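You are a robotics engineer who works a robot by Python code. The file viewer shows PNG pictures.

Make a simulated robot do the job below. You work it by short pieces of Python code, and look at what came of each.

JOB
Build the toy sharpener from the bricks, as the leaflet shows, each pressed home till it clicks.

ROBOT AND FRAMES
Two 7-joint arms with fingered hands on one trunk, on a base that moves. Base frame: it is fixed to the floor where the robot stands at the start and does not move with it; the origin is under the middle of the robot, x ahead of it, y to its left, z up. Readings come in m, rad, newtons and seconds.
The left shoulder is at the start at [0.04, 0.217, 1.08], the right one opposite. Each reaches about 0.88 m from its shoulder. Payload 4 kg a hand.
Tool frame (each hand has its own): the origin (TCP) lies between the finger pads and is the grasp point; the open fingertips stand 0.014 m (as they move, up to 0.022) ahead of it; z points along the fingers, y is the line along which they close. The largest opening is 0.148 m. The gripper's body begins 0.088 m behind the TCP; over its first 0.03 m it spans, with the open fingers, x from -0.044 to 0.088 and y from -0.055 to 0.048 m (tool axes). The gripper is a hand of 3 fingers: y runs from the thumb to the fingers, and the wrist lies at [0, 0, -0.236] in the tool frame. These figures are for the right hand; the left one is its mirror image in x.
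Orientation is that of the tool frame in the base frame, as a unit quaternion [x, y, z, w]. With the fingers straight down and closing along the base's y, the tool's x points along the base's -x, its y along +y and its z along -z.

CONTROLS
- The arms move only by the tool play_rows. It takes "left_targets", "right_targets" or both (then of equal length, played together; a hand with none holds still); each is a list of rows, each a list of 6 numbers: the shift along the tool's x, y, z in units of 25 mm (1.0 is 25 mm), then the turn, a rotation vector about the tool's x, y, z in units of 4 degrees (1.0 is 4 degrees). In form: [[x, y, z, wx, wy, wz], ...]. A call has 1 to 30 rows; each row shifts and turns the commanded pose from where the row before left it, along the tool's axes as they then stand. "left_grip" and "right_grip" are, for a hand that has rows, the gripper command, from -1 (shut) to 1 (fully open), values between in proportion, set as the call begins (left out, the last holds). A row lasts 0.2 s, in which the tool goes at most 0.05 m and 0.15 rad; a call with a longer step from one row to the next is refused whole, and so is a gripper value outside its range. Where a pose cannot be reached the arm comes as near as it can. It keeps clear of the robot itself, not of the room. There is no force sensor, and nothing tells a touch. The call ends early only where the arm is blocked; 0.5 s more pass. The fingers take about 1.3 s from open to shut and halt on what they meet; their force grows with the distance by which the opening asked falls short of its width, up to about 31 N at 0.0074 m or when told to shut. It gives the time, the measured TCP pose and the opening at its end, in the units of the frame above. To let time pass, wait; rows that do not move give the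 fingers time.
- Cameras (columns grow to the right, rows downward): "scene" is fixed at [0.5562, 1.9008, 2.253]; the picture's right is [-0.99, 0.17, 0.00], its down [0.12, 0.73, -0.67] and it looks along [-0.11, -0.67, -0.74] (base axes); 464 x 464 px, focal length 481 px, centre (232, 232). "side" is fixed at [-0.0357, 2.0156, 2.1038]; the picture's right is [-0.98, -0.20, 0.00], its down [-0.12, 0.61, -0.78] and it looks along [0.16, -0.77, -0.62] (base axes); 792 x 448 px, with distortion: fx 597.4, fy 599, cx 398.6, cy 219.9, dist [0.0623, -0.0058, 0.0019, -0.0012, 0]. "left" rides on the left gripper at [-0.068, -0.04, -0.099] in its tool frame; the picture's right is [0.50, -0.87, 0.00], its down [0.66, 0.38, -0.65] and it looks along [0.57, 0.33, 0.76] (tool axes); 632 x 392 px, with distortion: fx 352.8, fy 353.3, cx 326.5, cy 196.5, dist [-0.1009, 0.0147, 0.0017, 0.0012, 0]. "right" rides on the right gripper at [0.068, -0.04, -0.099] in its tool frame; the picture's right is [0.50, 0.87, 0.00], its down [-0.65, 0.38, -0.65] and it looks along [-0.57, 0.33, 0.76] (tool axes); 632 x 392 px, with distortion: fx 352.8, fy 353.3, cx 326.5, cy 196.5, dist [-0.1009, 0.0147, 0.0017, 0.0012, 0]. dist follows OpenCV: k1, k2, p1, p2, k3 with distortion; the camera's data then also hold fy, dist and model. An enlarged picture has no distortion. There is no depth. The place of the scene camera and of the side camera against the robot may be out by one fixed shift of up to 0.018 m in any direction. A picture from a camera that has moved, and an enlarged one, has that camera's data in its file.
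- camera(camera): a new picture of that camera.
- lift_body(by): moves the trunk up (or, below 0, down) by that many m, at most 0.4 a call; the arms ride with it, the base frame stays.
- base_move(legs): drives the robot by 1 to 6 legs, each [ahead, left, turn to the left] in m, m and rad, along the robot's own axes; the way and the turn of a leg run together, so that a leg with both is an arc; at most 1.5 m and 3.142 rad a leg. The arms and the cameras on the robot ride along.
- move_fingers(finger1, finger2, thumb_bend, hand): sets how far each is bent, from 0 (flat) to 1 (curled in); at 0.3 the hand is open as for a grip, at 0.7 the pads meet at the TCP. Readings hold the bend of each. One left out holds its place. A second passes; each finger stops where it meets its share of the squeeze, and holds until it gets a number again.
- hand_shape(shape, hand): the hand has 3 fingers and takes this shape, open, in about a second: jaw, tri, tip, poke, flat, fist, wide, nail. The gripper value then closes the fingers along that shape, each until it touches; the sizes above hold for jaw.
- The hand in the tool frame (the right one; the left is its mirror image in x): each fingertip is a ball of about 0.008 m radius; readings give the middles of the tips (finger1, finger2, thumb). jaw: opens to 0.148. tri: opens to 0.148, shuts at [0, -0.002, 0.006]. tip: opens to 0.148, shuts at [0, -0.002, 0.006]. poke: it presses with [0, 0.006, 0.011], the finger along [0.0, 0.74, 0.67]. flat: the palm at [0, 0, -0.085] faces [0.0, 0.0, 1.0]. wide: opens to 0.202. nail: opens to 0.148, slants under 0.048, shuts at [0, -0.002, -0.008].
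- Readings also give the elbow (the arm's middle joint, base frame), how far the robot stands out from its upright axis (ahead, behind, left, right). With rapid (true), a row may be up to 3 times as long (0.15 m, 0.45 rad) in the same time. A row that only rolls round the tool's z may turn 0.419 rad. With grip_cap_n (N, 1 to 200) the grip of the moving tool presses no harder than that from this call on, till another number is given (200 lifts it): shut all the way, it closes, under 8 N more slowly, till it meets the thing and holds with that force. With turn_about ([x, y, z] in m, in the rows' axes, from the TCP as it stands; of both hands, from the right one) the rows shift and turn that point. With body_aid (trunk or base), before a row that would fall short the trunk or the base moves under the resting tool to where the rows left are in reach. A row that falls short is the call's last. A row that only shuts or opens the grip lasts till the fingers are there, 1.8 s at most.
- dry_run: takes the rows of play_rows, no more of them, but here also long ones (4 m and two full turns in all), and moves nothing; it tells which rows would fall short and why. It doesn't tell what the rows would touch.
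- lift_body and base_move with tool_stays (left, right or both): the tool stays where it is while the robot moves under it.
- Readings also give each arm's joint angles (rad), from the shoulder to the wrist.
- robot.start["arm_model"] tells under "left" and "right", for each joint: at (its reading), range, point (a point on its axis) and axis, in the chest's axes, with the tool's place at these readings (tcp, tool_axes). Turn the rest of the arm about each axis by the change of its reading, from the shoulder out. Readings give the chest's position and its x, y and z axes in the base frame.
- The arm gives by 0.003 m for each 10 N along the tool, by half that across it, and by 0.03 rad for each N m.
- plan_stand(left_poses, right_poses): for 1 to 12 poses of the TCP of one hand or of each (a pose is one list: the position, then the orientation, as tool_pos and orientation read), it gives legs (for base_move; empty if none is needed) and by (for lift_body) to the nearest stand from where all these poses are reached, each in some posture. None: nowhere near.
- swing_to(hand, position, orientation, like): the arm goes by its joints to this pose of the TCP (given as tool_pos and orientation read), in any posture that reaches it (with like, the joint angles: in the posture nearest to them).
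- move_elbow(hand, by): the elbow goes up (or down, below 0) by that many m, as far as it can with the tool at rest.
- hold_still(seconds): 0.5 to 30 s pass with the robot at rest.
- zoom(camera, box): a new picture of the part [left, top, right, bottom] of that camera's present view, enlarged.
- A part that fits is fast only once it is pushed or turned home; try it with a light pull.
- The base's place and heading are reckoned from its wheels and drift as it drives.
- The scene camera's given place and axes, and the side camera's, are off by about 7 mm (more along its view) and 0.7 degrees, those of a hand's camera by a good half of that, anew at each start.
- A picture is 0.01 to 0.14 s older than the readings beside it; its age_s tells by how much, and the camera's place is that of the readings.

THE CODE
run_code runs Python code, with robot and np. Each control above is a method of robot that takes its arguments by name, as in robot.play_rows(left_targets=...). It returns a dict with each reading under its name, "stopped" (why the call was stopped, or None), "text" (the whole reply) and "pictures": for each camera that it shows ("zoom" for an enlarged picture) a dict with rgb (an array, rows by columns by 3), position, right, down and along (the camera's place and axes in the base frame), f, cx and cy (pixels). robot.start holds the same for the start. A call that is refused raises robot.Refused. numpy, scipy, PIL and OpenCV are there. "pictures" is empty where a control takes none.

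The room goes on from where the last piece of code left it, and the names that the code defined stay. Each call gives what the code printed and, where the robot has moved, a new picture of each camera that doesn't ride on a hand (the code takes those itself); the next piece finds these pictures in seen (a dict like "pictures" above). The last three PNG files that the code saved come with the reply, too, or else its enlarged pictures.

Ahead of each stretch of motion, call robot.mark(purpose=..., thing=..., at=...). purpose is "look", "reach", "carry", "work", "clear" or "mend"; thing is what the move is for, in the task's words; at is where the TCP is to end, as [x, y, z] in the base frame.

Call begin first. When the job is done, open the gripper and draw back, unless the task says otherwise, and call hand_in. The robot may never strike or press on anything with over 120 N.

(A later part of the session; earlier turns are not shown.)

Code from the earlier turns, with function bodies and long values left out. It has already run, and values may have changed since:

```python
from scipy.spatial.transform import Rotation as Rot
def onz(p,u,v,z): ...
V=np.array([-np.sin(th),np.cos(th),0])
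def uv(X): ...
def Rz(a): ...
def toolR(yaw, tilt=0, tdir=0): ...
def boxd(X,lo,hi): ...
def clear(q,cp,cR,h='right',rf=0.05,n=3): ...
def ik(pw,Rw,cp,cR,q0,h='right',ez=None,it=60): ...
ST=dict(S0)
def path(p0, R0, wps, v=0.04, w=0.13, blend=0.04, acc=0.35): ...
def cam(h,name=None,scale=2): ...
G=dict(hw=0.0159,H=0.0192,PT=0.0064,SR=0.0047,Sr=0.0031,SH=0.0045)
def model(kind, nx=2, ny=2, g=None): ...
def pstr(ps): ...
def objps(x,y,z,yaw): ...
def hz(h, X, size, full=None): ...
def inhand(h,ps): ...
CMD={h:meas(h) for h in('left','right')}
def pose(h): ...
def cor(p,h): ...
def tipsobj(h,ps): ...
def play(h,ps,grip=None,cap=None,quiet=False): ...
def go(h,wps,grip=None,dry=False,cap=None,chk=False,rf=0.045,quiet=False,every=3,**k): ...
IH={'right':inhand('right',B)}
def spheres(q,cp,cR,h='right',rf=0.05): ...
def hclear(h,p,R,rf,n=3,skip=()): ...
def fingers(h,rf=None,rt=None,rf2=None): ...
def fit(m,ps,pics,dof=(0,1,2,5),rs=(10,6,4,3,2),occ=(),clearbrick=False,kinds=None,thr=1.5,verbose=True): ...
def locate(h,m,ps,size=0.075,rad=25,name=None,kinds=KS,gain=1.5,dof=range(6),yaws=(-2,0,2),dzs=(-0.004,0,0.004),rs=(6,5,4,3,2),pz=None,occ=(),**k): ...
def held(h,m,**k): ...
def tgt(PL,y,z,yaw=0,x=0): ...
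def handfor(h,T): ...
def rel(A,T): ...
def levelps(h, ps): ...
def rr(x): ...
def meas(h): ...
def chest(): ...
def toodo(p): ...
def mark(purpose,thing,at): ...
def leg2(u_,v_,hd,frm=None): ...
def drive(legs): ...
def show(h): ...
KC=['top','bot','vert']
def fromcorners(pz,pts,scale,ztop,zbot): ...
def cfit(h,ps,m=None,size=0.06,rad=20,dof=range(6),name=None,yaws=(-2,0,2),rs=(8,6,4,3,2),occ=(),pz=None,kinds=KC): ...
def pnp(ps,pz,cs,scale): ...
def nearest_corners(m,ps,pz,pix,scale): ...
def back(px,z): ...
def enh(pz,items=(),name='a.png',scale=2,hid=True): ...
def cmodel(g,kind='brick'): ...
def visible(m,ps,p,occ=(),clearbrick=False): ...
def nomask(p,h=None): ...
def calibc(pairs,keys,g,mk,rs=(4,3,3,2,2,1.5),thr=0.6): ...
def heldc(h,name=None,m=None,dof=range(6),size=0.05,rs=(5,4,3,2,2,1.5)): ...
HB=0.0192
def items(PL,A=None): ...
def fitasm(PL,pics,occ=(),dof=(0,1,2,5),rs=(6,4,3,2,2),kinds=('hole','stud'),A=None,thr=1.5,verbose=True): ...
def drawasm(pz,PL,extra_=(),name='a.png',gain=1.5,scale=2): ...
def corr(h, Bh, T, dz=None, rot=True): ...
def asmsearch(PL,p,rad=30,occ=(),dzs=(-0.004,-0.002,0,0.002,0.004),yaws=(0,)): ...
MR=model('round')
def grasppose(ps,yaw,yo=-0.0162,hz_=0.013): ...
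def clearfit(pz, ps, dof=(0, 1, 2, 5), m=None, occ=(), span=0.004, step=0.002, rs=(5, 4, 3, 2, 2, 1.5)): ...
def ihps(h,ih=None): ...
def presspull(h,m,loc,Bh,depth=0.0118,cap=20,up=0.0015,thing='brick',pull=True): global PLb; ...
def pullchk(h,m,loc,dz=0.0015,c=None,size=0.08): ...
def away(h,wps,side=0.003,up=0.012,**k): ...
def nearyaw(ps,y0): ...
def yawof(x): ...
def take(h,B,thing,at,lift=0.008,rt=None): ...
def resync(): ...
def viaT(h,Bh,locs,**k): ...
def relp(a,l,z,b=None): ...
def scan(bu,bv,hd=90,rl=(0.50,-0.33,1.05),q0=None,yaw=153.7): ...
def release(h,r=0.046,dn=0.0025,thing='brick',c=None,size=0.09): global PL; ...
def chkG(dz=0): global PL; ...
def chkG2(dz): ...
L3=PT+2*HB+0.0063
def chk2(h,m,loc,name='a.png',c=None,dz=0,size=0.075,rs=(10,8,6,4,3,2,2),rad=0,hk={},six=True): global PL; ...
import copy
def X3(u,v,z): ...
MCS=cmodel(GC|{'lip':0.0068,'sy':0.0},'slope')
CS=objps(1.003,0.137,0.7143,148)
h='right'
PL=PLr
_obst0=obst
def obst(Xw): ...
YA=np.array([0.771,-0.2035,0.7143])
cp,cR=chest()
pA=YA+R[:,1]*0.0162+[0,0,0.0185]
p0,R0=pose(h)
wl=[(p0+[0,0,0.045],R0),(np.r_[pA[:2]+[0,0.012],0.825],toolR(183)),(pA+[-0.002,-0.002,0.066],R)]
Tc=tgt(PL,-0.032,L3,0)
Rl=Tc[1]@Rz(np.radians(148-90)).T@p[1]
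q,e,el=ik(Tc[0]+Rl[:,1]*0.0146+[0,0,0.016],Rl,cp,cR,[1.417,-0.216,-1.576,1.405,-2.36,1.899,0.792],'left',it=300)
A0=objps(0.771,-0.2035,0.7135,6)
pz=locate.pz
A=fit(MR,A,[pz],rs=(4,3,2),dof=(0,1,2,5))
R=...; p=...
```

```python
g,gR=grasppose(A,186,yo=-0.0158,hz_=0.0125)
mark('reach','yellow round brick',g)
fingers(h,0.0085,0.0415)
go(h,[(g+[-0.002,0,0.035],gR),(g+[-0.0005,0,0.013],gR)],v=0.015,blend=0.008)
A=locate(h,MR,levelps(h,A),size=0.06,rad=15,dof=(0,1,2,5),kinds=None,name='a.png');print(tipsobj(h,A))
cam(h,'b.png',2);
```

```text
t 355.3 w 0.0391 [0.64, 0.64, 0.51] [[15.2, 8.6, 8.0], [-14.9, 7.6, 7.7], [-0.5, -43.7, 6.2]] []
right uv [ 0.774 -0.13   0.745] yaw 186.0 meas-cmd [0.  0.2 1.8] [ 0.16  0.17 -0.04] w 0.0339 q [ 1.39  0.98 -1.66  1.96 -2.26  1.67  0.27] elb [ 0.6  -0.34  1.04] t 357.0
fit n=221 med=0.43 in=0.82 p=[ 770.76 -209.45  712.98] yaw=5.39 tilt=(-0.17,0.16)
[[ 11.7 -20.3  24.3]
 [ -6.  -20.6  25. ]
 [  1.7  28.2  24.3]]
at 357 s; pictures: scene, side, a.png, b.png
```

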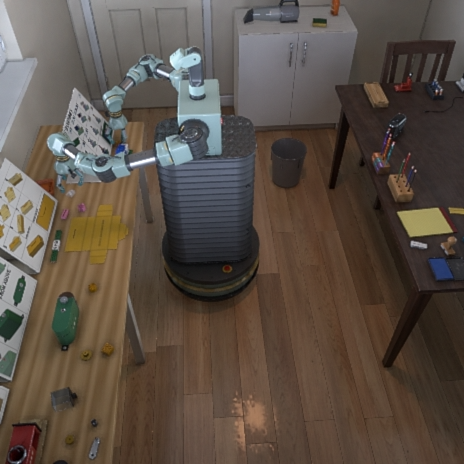

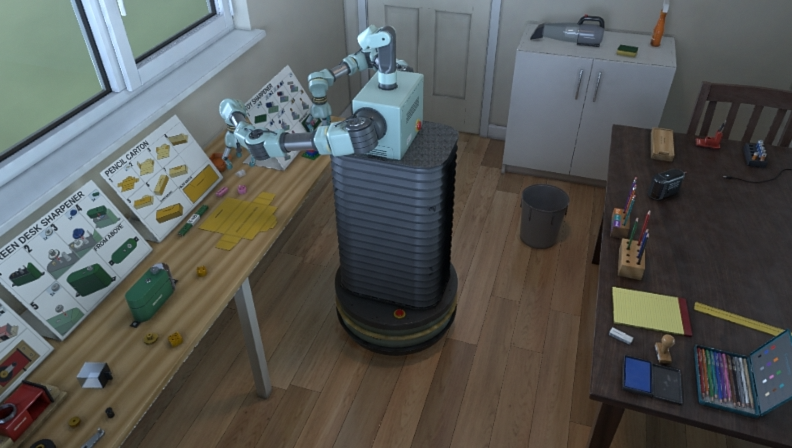

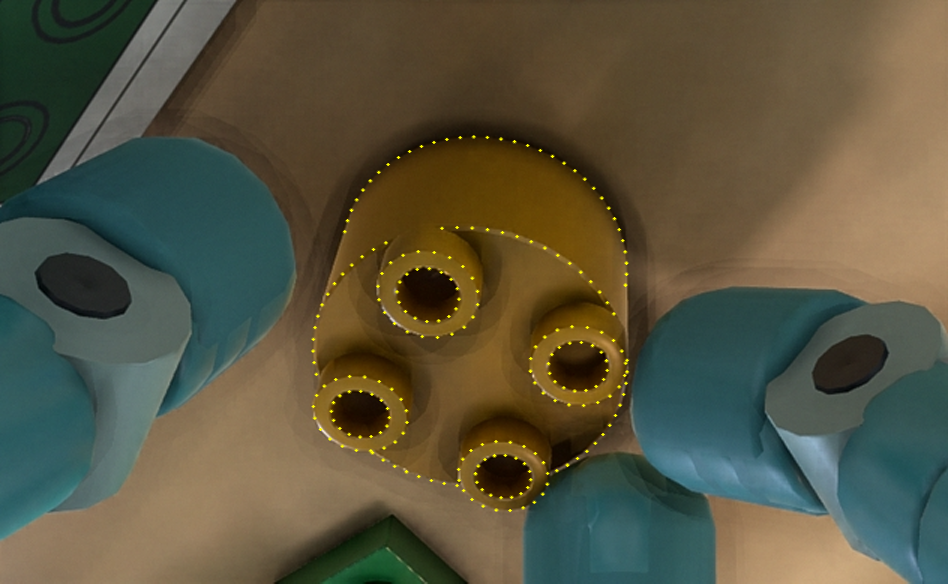

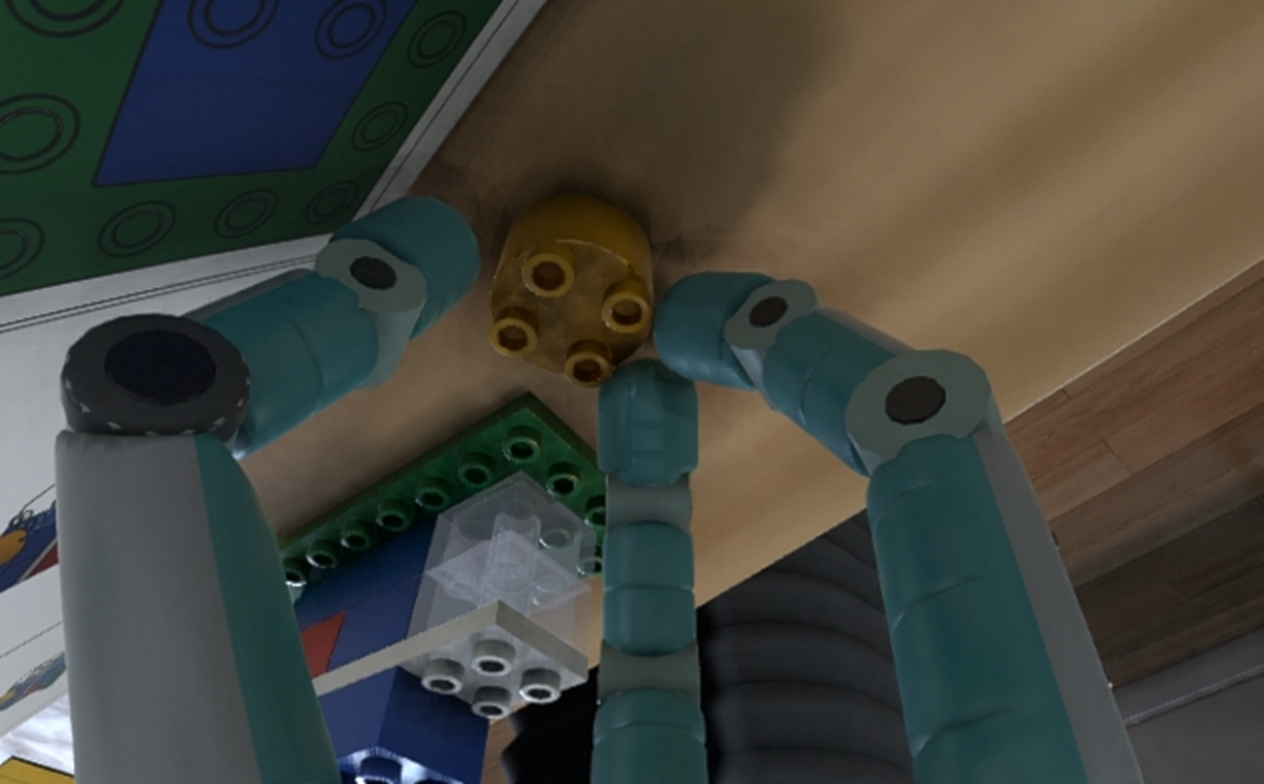

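```python
g,gR=grasppose(A,186,yo=-0.0160,hz_=0.0122)
go(h,[(g+[0,0,0.008],gR),(g,gR)],v=0.008,blend=0.002)
B=locate(h,MR,A,size=0.055,rad=8,dof=(0,1,2,5),kinds=None);print(tipsobj(h,B))
WAIT=X3(0.745,-0.225,0.80)
take(h,B,'yellow round brick',WAIT)
Bh=held(h,MR,size=0.055,rad=10,name='a.png',kinds=None)
```

```text
right uv [ 0.77  -0.128  0.734] yaw 186.0 meas-cmd [-2.7  1.   2.5] [ 0.16  0.17 -0.04] w 0.0339 q [ 1.36  0.97 -1.66  1.96 -2.28  1.65  0.3 ] elb [ 0.6  -0.34  1.03] t 358.2
fit n=224 med=0.37 in=0.87 p=[ 772.62 -210.16  712.73] yaw=5.16 tilt=(-0.17,0.16)
[[  8.5 -22.5  12.2]
 [ -9.2 -22.9  12.8]
 [ -1.7  25.9  12.2]]
t 359.2 w 0.027 [0.68, 0.68, 0.57] [[9.7, 7.3, 6.6], [-9.4, 7.0, 6.2], [0.0, -34.6, 6.4]] []
fit n=195 med=0.31 in=0.94 p=[ 767.09 -210.85  721.59] yaw=5.84 tilt=(2.19,-0.84)
  in hand p=[  1.01 -12.2   17.6 ] yaw=270.16 tilt=(1.07,-2.09) tips [[6.0, -20.1, 10.8], [-9.5, -19.0, 11.8], [-1.4, 20.9, 11.2]]
at 361 s; pictures: scene, side, a.png
```

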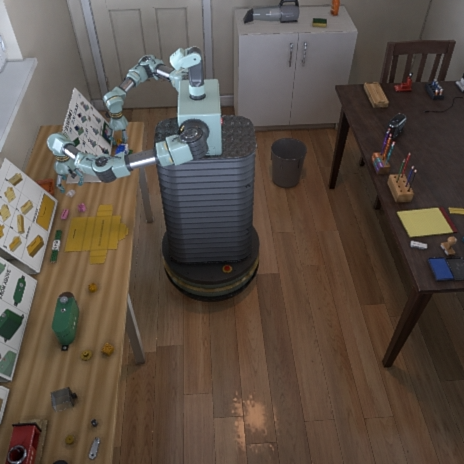

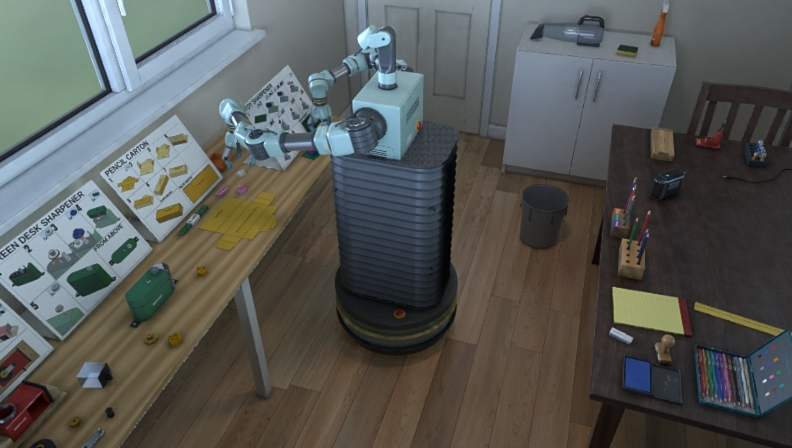

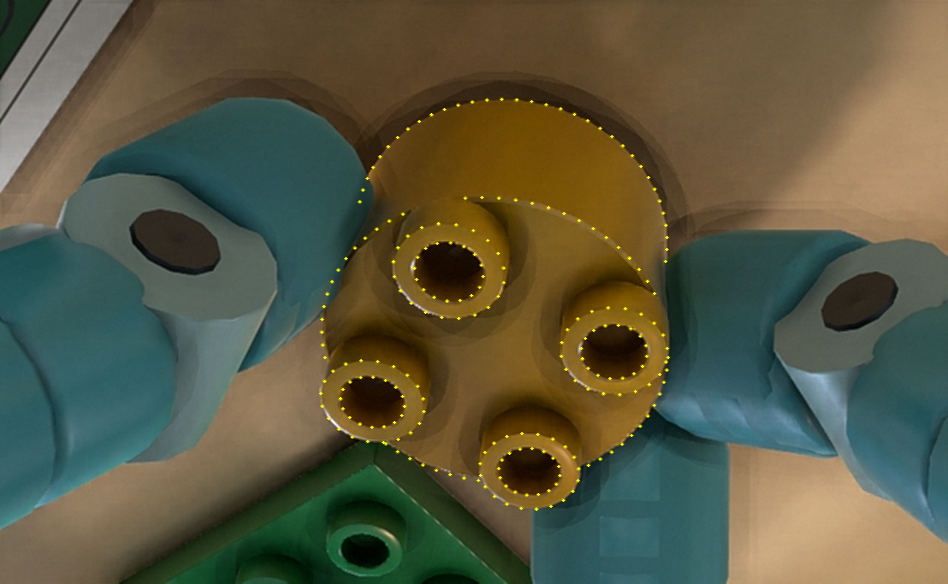

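```python
p0,R0=pose(h)
wl=[(p0+[-0.006,-0.008,0.03],R0),(WAIT,toolR(170))]
go(h,wl,v=0.03,blend=0.02)
Bh=held(h,MR,size=0.055,rad=10,kinds=None)
h='left'
pz=nomask(hz(h,CS[0]+[0.002,-0.01,0.01],0.07))
# first guess from two corners seen in the picture
C0=levelps(h,(CS[0]+[0.001,-0.0105,0],CS[1]))
C=clearfit(pz,C0,m=MCS);enh(pz,[(MCS,C)],'a.png',2)
```

```text
right uv [ 0.745 -0.223  0.803] yaw 170.1 meas-cmd [0.1 1.6 3. ] [0.18 0.14 0.07] w 0.0282 q [ 1.49  1.23 -1.61  2.   -2.2   1.78  0.26] elb [ 0.52 -0.39  1.07] t 362.8
fit n=187 med=0.29 in=0.93 p=[ 729.4  -307.43  782.49] yaw=350.17 tilt=(2.15,-2.06)
  in hand p=[  0.96 -13.43  17.51] yaw=269.83 tilt=(1.65,-2.48) tips [[6.8, -19.4, 12.3], [-8.4, -18.2, 11.4], [-1.1, 21.2, 12.8]]
fit n=223 med=0.22 in=0.96 p=[1001.66  127.84  714.99] yaw=146.92 tilt=(-0.06,0.25)
at 363 s; pictures: scene, side, a.png
```

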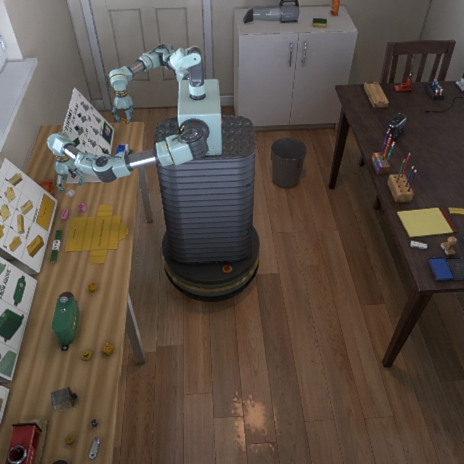

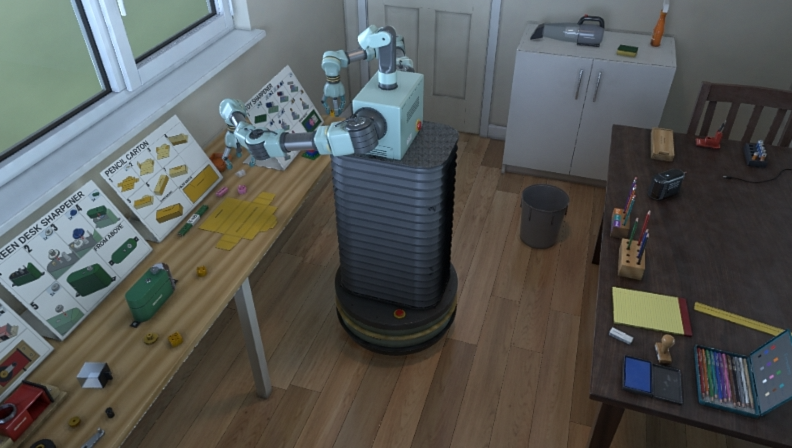

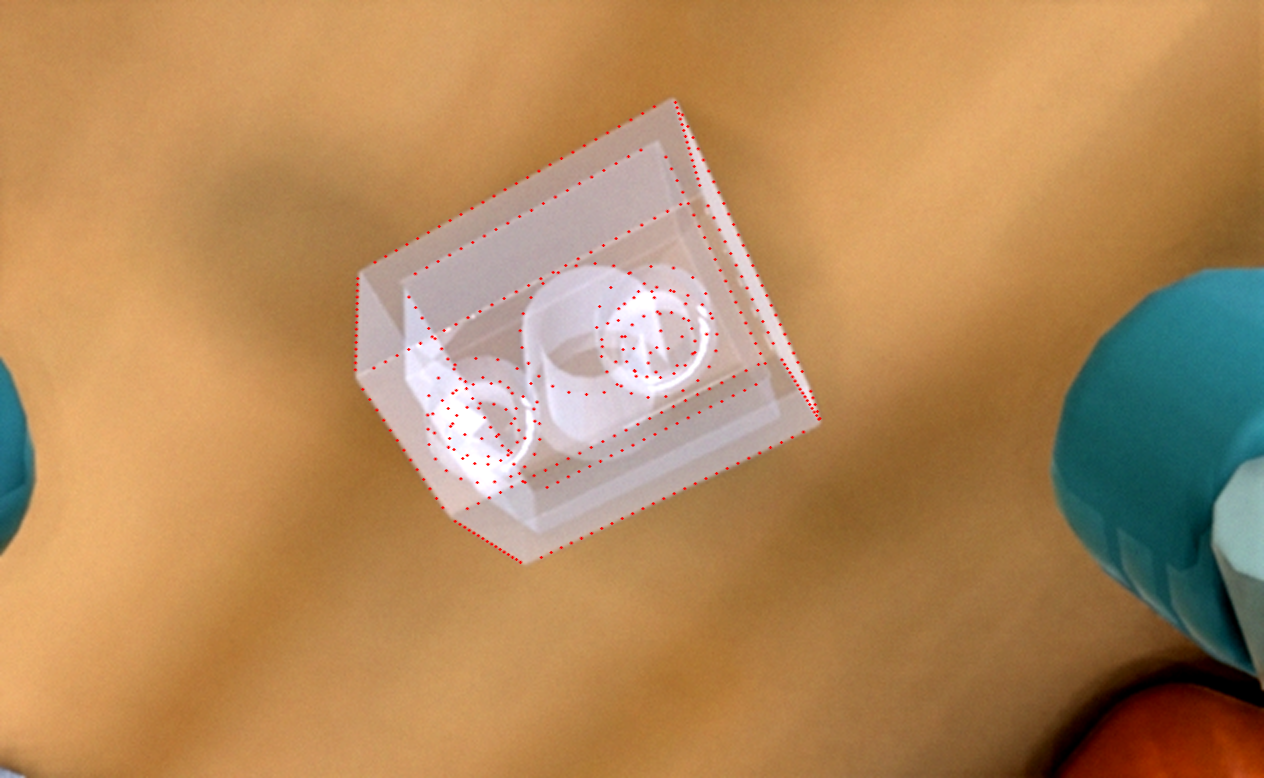

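```python
full=cor(cam(h),h)
for px in((627,427),(350,305),(5,160)): print(uv(onz(full,px[0]/2,px[1]/2,0.7165)))
def gpose(C,yaw,tilt=0,tdir=0,yo=0.0164,hz_=0.0108,back=0.0008):
    R=toolR(nearyaw(C,yaw),tilt,tdir);return C[0]+[0,0,hz_]+C[1][:,1]*back+R[:,1]*yo-R[:,2]*0.006,R
g,gR=gpose(C,237,-5,yawof(C))
cp,cR=chest();q,e,el=ik(g,gR,cp,cR,np.array(ST['left_joint angles']),'left',it=200);print(q.round(2),e,clear(q,cp,cR,'left',(0.0085,0.046),4))
```

```text
[1.0171 0.1544 0.7165]
[0.9274 0.1562 0.7165]
[0.8418 0.1553 0.7165]
[ 1.27  0.15 -1.32  0.92 -2.5   1.77  1.31] 1.8292908983288676e-10 [(0.002, 'table', 'Ftip'), (0.017, 'leaf', 'fore'), (0.037, 'leaf2', 'Ttip'), (0.093, 'rib', 'Fknuck')]
at 363 s; pictures: none, as the robot has not moved
```

```python
def obst(Xw):
    o=_obst0(Xw+0.009*V);L=(Xw-PL[0])@PL[1]
    o['model']=np.minimum(boxd(L,[-0.016,-0.048,0],[0.016,0.048,L3+HB+0.004]),boxd(L,[-0.032,-0.064,0],[0.032,0.064,0.010]))
    return o
mark('reach','clear slope brick',g)
fingers(h,0.0085,None)
go(h,[(g+[0,0,0.03],gR),(g+[0,0,0.015],gR)],v=0.014,blend=0.008)
pz=nomask(hz(h,C[0]+[0,0,0.01],0.06))
C=clearfit(pz,levelps(h,C),m=MCS,span=0.002);enh(pz,[(MCS,C)],'a.png',2);print(tipsobj(h,C))
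```

```text
t 364.1 w 0.0404 [0.65, 0.65, 0.49] [[-13.0, 7.3, 7.1], [13.4, 8.4, 8.9], [0.0, -46.1, 6.2]] []
left uv [0.974 0.224 0.749] yaw 237.2 meas-cmd [1.2 2.9 2. ] [0.47 0.22 0.25] w 0.0371 q [ 1.3   0.18 -1.33  0.98 -2.5   1.81  1.33] elb [0.74 0.41 0.99] t 365.5
fit n=200 med=0.35 in=0.85 p=[1001.33  127.39  713.87] yaw=146.79 tilt=(-0.22,0.47)
[[-21.7   8.7  25.7]
 [-20.9  -8.   26.9]
 [ 30.1   0.6  26.9]]
at 366 s; pictures: scene, side, a.png
```

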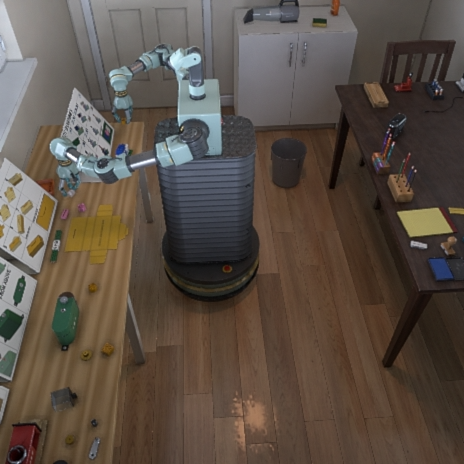

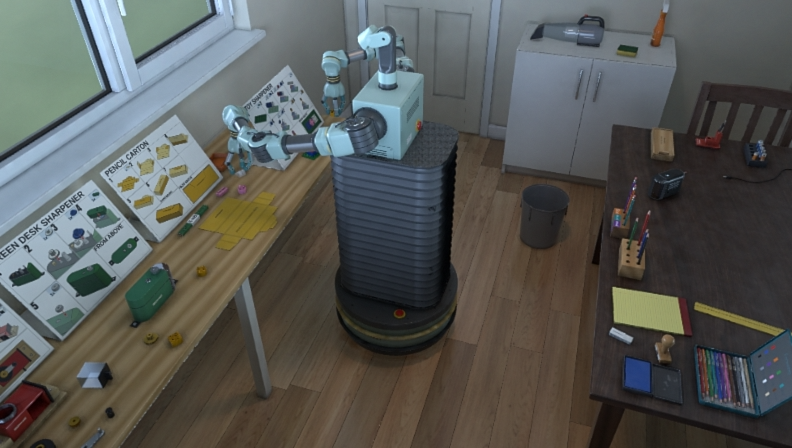

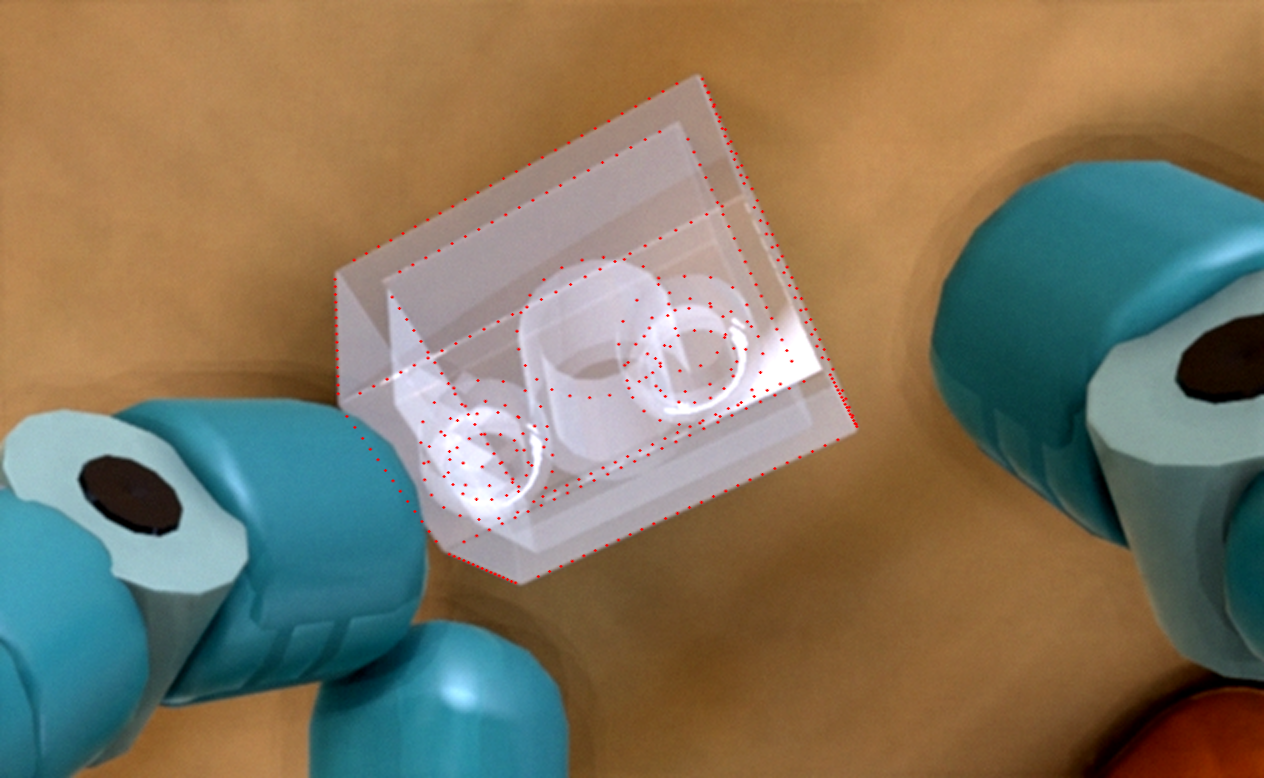

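```python
g,gR=gpose(C,237,-5,yawof(C),hz_=0.0102,back=0.001)
go(h,[(g,gR)],v=0.012)
pz=nomask(hz(h,C[0]+[0,0,0.01],0.055))
B=clearfit(pz,levelps(h,C),m=MCS,span=0.002);print(tipsobj(h,B));enh(pz,[(MCS,B)],'b.png',2)
t=tipsobj(h,B);assert 8<t[:,2].mean()<13 and abs(t[2,1])<3.5
Tc=tgt(PL,-0.032,L3,0)
take(h,B,'clear slope brick',Tc[0]+[0,0,0.016])
Bh=heldc(h,'a.png',m=MCS)
```

```text
left uv [0.973 0.223 0.732] yaw 237.2 meas-cmd [0.3 2.  1.6] [0.47 0.22 0.37] w 0.0372 q [ 1.28  0.16 -1.33  0.96 -2.5   1.78  1.34] elb [0.73 0.41 0.98] t 366.6
fit n=183 med=0.29 in=0.92 p=[1002.77  129.32  714.55] yaw=145.87 tilt=(-0.21,0.48)
[[-24.7   8.9   8.2]
 [-23.6  -7.8   9.5]
 [ 27.2   1.5   9.5]]
t 368.0 w 0.0281 [0.68, 0.68, 0.56] [[-9.1, 6.9, 5.4], [8.8, 7.7, 5.9], [-0.7, -34.8, 6.9]] []
fit n=186 med=0.19 in=0.85  in hand p=[ -0.12 -14.58  15.09] yaw=182.07 tilt=(4.44,-1.60) [[-20.9, 7.1, 9.1], [-20.6, -5.9, 9.3], [21.6, 1.0, 10.1]]
at 369 s; pictures: scene, side, b.png, a.png
```

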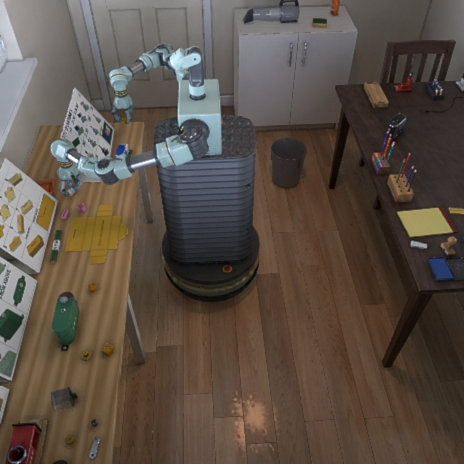

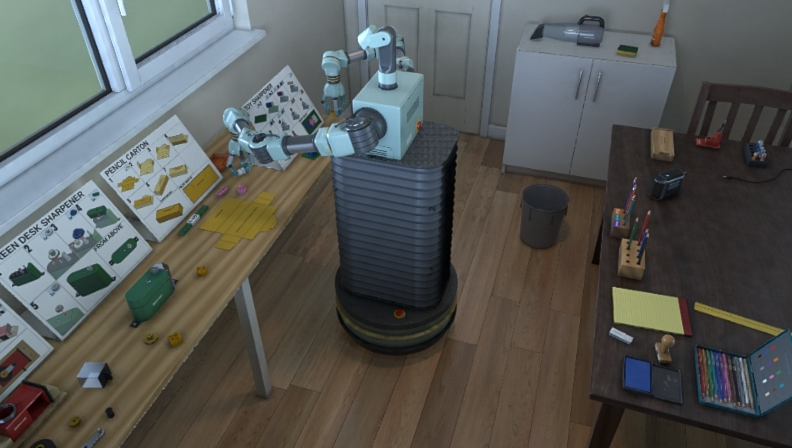

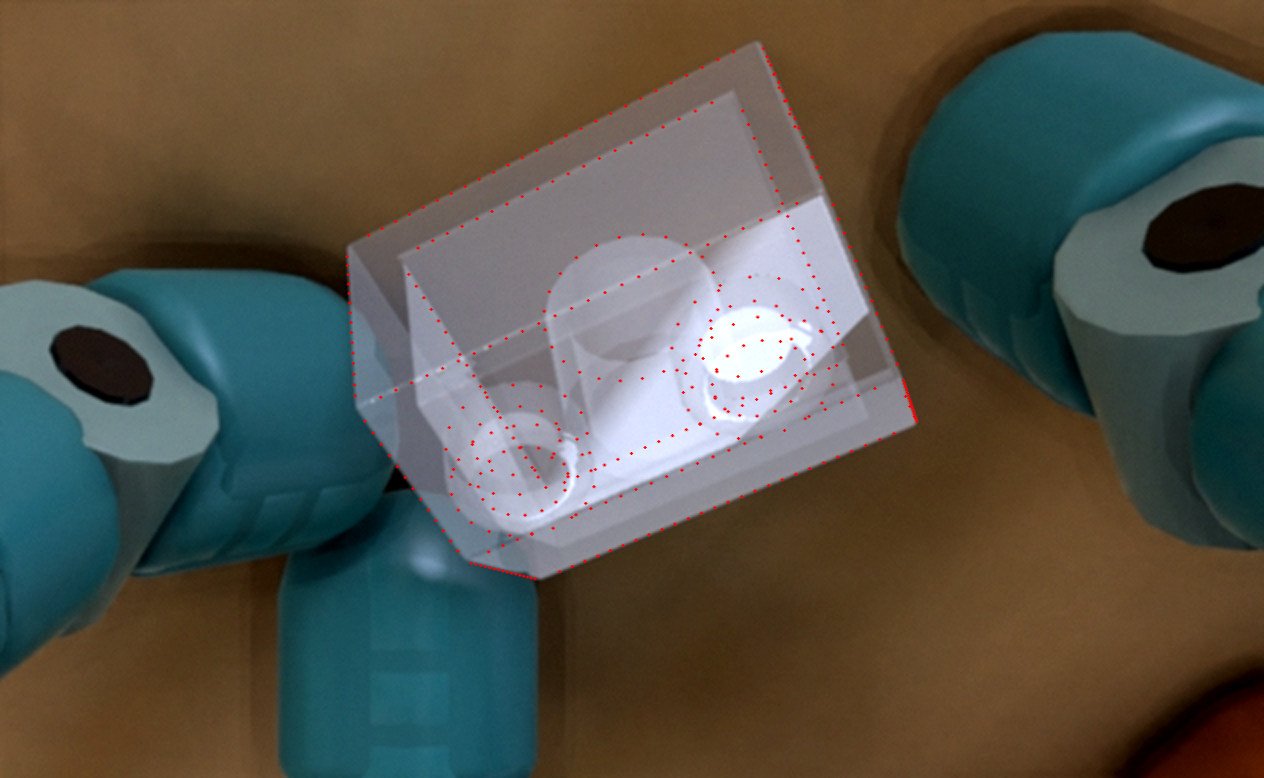

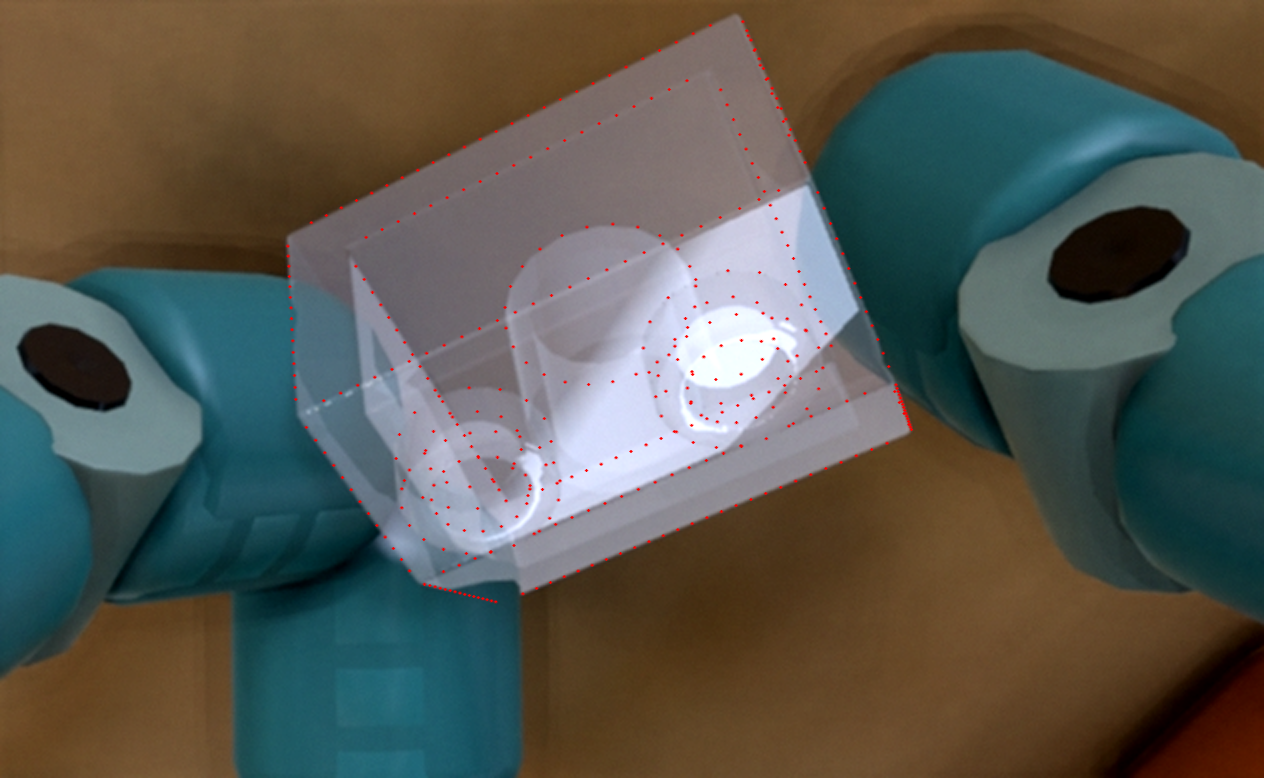

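```python
IH[h]=inhand(h,Bh)
PLl=(np.array([0.753,-0.104,0.7155]),Rz(np.radians(71.3-90)))
p0,R0=pose(h);gh,Rh=handfor(h,tgt(PLl,-0.036,L3+0.031,0))
def Rmix(a,b,t): return a@Rot.from_rotvec(Rot.from_matrix(a.T@b).as_rotvec()*t).as_matrix()
wl=[(p0+[0,0.002,0.045],R0),(X3(0.92,0.262,0.805),R0),(X3(0.815,0.272,0.82),Rmix(R0,Rh,0.3)),(X3(0.755,0.16,0.83),Rmix(R0,Rh,0.68)),(np.r_[gh[:2]+[0.005,0.04],gh[2]+0.007],Rh),(gh,Rh)]
go(h,wl,dry=True,chk=True,rf=(0.0085,0.036),every=2,v=0.04,blend=0.035)
for p,R in path(p0,R0,wl,v=0.04,blend=0.035)[-8:]: print((PLl[1].T@(p+R@IH[h][0]-PLl[0])*1000).round(0),end=' ')
print(uv(gh),uv(pose('right')[0]))
```

```text
0 [0.973 0.222 0.752] [ 1.3   0.17 -1.33  0.96 -2.49  1.8   1.32] 0.0 [0.74 0.41 0.99] [(0.022, 'table', 'Ftip'), (0.028, 'leaf', 'fore'), (0.049, 'leaf2', 'Ttip')]
2 [0.946 0.243 0.794] [ 1.35  0.3  -1.34  1.23 -2.48  1.92  1.39] 0.0 [0.73 0.45 1.01] [(0.042, 'leaf', 'hand'), (0.065, 'table', 'Ftip'), (0.09, 'leaf2', 'Ttip')]
4 [0.879 0.266 0.811] [ 1.35  0.47 -1.34  1.62 -2.47  1.99  1.42] 0.0 [0.72 0.51 1.02] [(0.063, 'leaf', 'Fknuck'), (0.081, 'table', 'Ftip'), (0.145, 'rib', 'Fknuck')]
6 [0.815 0.262 0.82 ] [ 1.35  0.54 -1.36  1.89 -2.43  2.01  1.35] 0.0 [0.71 0.54 1.02] [(0.09, 'table', 'Ftip'), (0.093, 'leaf', 'Fknuck'), (0.159, 'rib', 'Fknuck')]
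8 [0.781 0.208 0.826] [ 1.38  0.43 -1.4   1.95 -2.41  2.01  1.28] 0.0 [0.72 0.5  1.02] [(0.083, 'leaf', 'Ttip'), (0.096, 'table', 'Ftip'), (0.141, 'rib', 'Fdist')]
10 [0.754 0.144 0.829] [ 1.41  0.26 -1.44  1.92 -2.39  2.    1.19] 0.0 [0.74 0.44 1.03] [(0.076, 'leaf', 'Ttip'), (0.095, 'model', 'Fdist'), (0.099, 'table', 'Ftip')]
12 [0.746 0.066 0.824] [ 1.42  0.05 -1.48  1.75 -2.37  1.95  1.06] 0.0 [0.74 0.36 1.03] [(0.034, 'model', 'Ftip'), (0.081, 'leaf', 'Ttip'), (0.081, 'rib', 'Ttip')]
14 [ 0.739 -0.013  0.818] [ 1.43 -0.16 -1.51  1.5  -2.34  1.9   0.9 ] 0.0 [0.73 0.29 1.04] [(0.016, 'model', 'Ttip'), (0.084, 'leaf', 'Ttip'), (0.088, 'table', 'Ftip')]
16 [ 0.737 -0.053  0.812] [ 1.43 -0.28 -1.52  1.34 -2.34  1.87  0.84] 0.0 [0.72 0.24 1.04] [(0.009, 'model', 'Ftip'), (0.082, 'leaf', 'Ttip'), (0.082, 'table', 'Ftip')]
worst (0.009, 'model', 'Ftip', 16)
17 rows; every row is in reach
[-25. 203.  98.] [-27. 166.  98.] [-23. 126.  96.] [-18.  85.  94.] [-13.  44.  91.] [-7.  4. 88.] [ -3. -23.  84.] [  0. -36.  82.] [ 0.7375 -0.0535  0.8116] [ 0.745 -0.225  0.8  ]
at 369 s; pictures: scene, side
```

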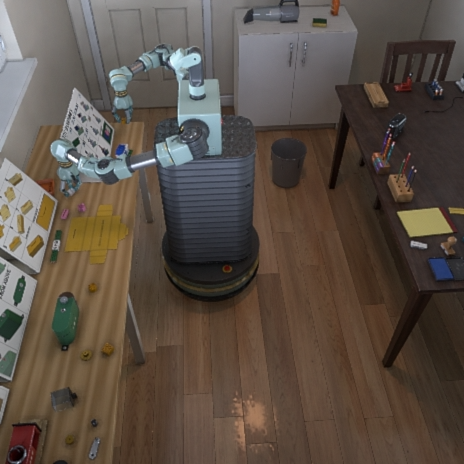

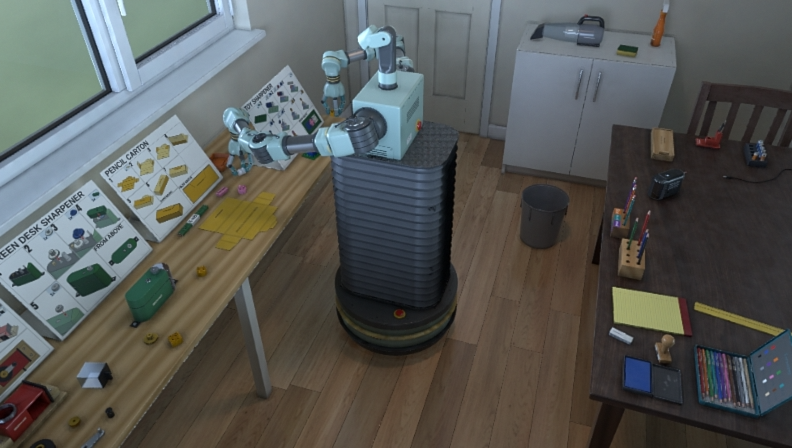

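```python
cp,cR=chest();q,e,el=ik(gh-[0,0,0.03],Rh,cp,cR,[1.43,-0.28,-1.52,1.34,-2.34,1.87,0.84],'left',it=100)
def armgap(ql,qr,rl=0.046,rr=(0.0085,0.036)):
    cp,cR=chest();A_,ra,na=spheres(ql,cp,cR,'left',rl);B_,rb,nb=spheres(qr,cp,cR,'right',rr);D=np.linalg.norm(A_[:,None]-B_[None],axis=2)-ra[:,None]-rb[None];i,j=np.unravel_index(D.argmin(),D.shape);return round(D.min(),3),na[i],nb[j]
gp=armgap(q,np.array(ST['right_joint angles']));print(gp);assert gp[0]>0.03
go(h,wl,v=0.04,blend=0.035)
PL=PLl;loc=(-0.032,L3,0)
Bh=chk2(h,MCS,loc,c=[0,0.0,0.062],size=0.085,rad=25)
```

```text
(np.float64(0.068), 'Fknuck', 'Fknuck')
left uv [ 0.738 -0.052  0.813] yaw 163.4 meas-cmd [1.  1.5 1.6] [0.33 0.11 0.06] w 0.0283 q [ 1.46 -0.27 -1.53  1.36 -2.31  1.87  0.87] elb [0.72 0.25 1.04] t 373.2
fit n=186 med=0.21 in=0.92  in hand p=[  0.27 -15.51  15.21] yaw=180.99 tilt=(4.90,-1.67) [[-20.9, 6.1, 8.6], [-20.6, -5.1, 9.0], [21.4, 0.6, 8.8]]
asm n=[(0, 117), (6, 38), (7, 141), (8, 12)] med=0.28 in=0.89 p=[ 750.73 -104.26  714.94] yaw=71.37 tilt=(-0.21,0.55)
off [ 3.5  -4.04 31.19] mm, turn [0.92 0.45 1.02] deg meas-cmd [1.  1.5 1.6]
at 373 s; pictures: scene, side, a.png
```

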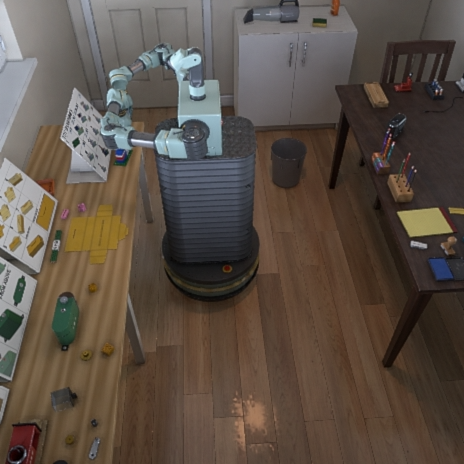

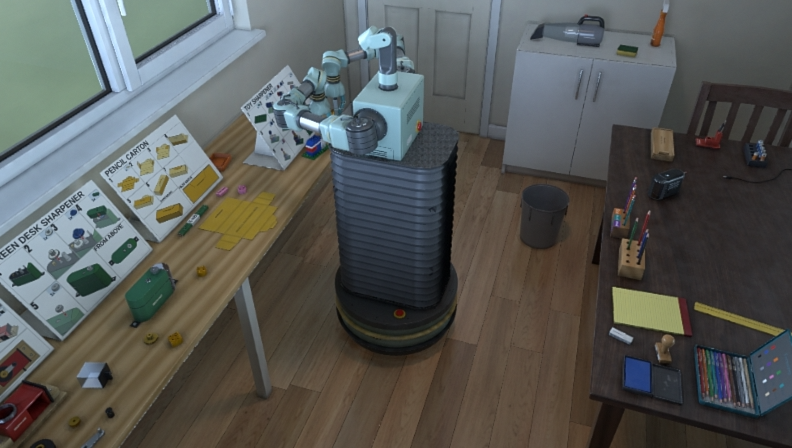

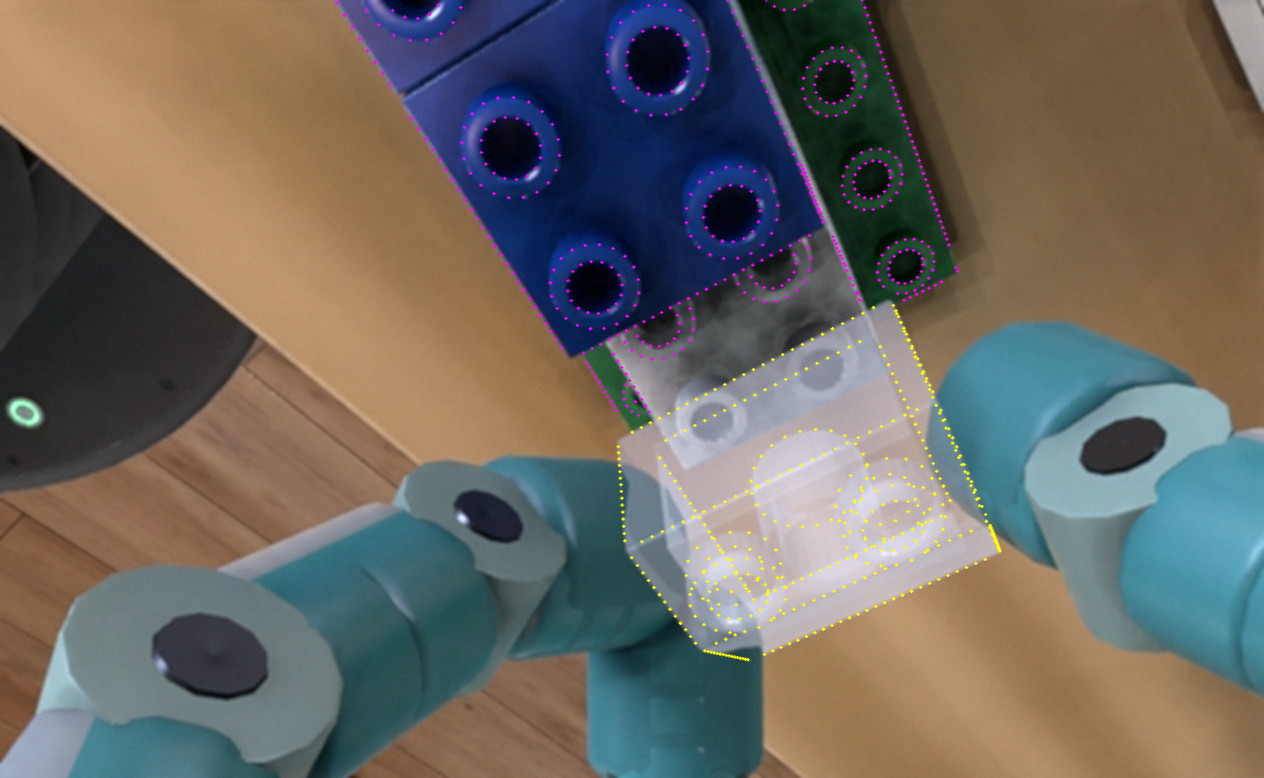

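```python
IHC=copy.deepcopy(IH[h])
viaT(h,Bh,[(-0.0350,L3+0.022,0),(-0.0340,L3+0.0075,0)],v=0.011,blend=0.003)
def chk3(h,m,loc,ih,c,size=0.075,rad=8,dof=(0,1,2,5)):
    global PL
    tp,tR=pose(h);B0=(tp+tR@ih[0],tR@ih[1]);P=levelps(h,PL)
    pz=hz(h,P[0]+P[1]@c,size);chk2.pz=pz
    if rad:P=asmsearch(P,pz,rad,[(m,B0)])
    PL=fitasm(P,[pz],occ=[(m,B0)],rs=(8,6,4,3,2,2),verbose=False);PL=fitasm(PL,[pz],occ=[(m,B0)],rs=(3,2,2),dof=range(6))
    print('kept  ',rel(B0,tgt(PL,*loc)),'meas-cmd',((meas(h)[0]-CMD[h][0])*1000).round(1))
    p2=nomask(hz(h,B0[0]+[0,0,0.01],0.05));B1=fit(m,B0,[p2],rs=(4,3,2,2,1.5),kinds=KC,thr=0.6,dof=dof,occ=items(PL),verbose=False)
    print('fitted',rel(B1,tgt(PL,*loc)),fit.txt,pstr(inhand(h,B1)))
    drawasm(pz,PL,[(m,B1)],'a.png');enh(p2,[(m,B1,(255,0,0),items(PL))],'b.png',2);return B0,B1
B0,B1=chk3(h,MCS,loc,IHC,[0,-0.012,0.062])
```

```text
left uv [ 0.735 -0.048  0.787] yaw 162.4 meas-cmd [ 1.   2.  -0.8] [0.34 0.05 0.04] w 0.0284 q [ 1.4  -0.26 -1.56  1.39 -2.34  1.82  0.89] elb [0.72 0.26 1.02] t 374.7
asm n=[(0, 113), (7, 139), (8, 36)] med=0.28 in=0.93 p=[ 751.34 -103.18  716.53] yaw=71.27 tilt=(-0.13,0.62)
kept   off [-0.23 -3.29  5.85] mm, turn [ 0.09 -0.05  0.1 ] deg meas-cmd [ 1.   2.  -0.8]
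fitted off [-0.02 -3.12  6.03] mm, turn [ 0.09 -0.05  0.02] deg fit n=135 med=0.20 in=0.92  p=[  0.11 -15.72  15.03] yaw=181.07 tilt=(4.90,-1.67)
at 375 s; pictures: scene, side, a.png, b.png
```

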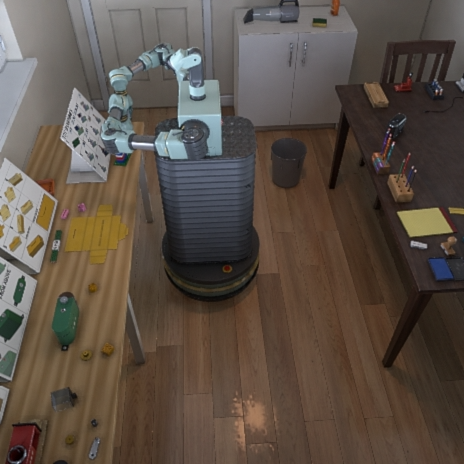

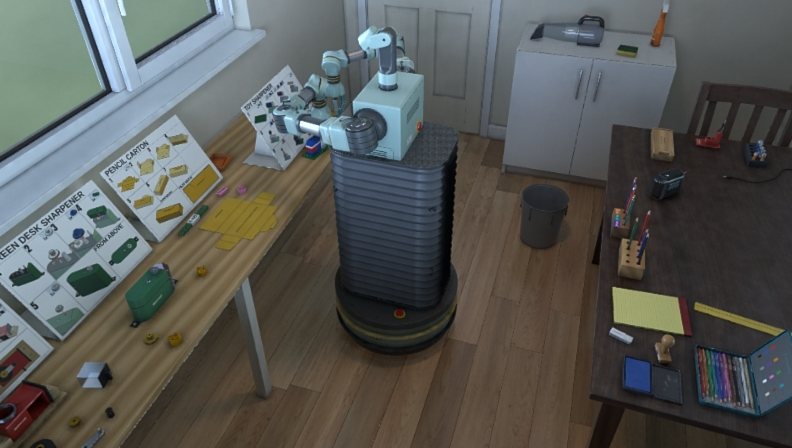

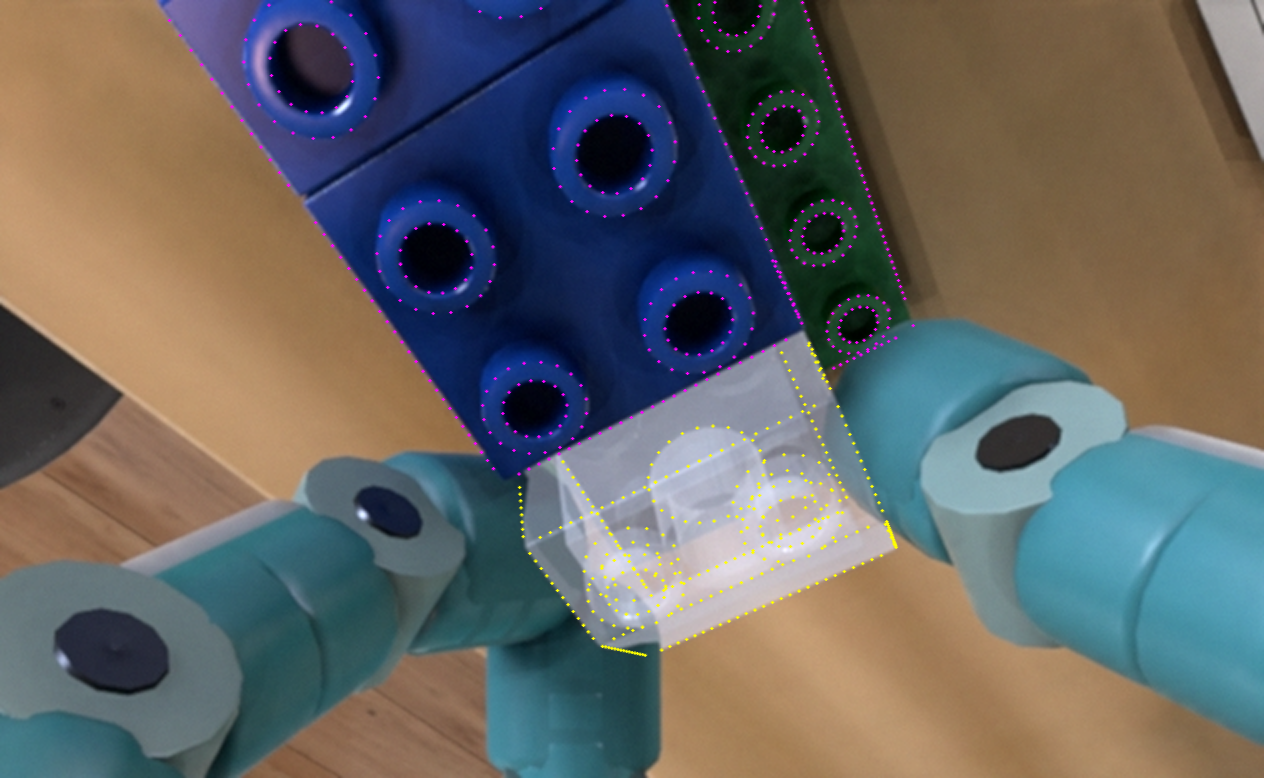

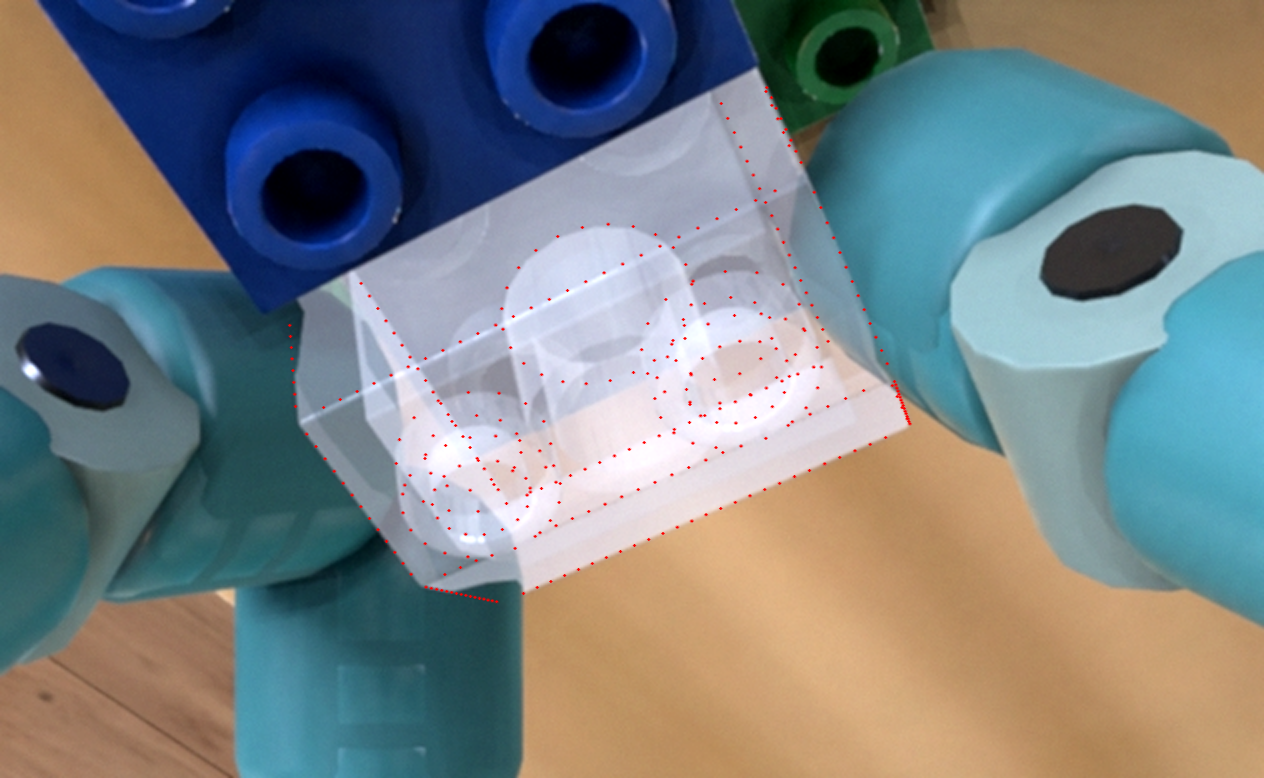

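```python
Bh=((B0[0]+B1[0])/2,B0[1])
play(h,[corr(h,Bh,tgt(PL,y,L3+dz,0)) for y,dz in((-0.0336,0.0058),(-0.0323,0.0056),(-0.0321,0.0045),(-0.0321,0.0029))])
B0,B1=chk3(h,MCS,loc,IHC,[0,-0.012,0.062])
```

```text
left uv [ 0.736 -0.045  0.786] yaw 162.4 meas-cmd [0.4 2.2 1. ] [ 0.41 -0.03  0.14] w 0.028 q [ 1.4  -0.25 -1.56  1.4  -2.34  1.81  0.89] elb [0.72 0.26 1.02] t 376.0
asm n=[(0, 109), (7, 137), (8, 52)] med=0.28 in=0.91 p=[ 751.7  -103.48  715.27] yaw=71.13 tilt=(-0.09,0.65)
kept   off [-0.48 -0.08  4.06] mm, turn [ 0.05 -0.03  0.14] deg meas-cmd [0.4 2.2 1. ]
fitted off [-0.3  -0.04  4.2 ] mm, turn [ 0.04 -0.03 -0.22] deg fit n=119 med=0.23 in=0.93  p=[  0.23 -15.69  15.07] yaw=181.36 tilt=(4.90,-1.67)
at 376 s; pictures: scene, side, a.png, b.png
```

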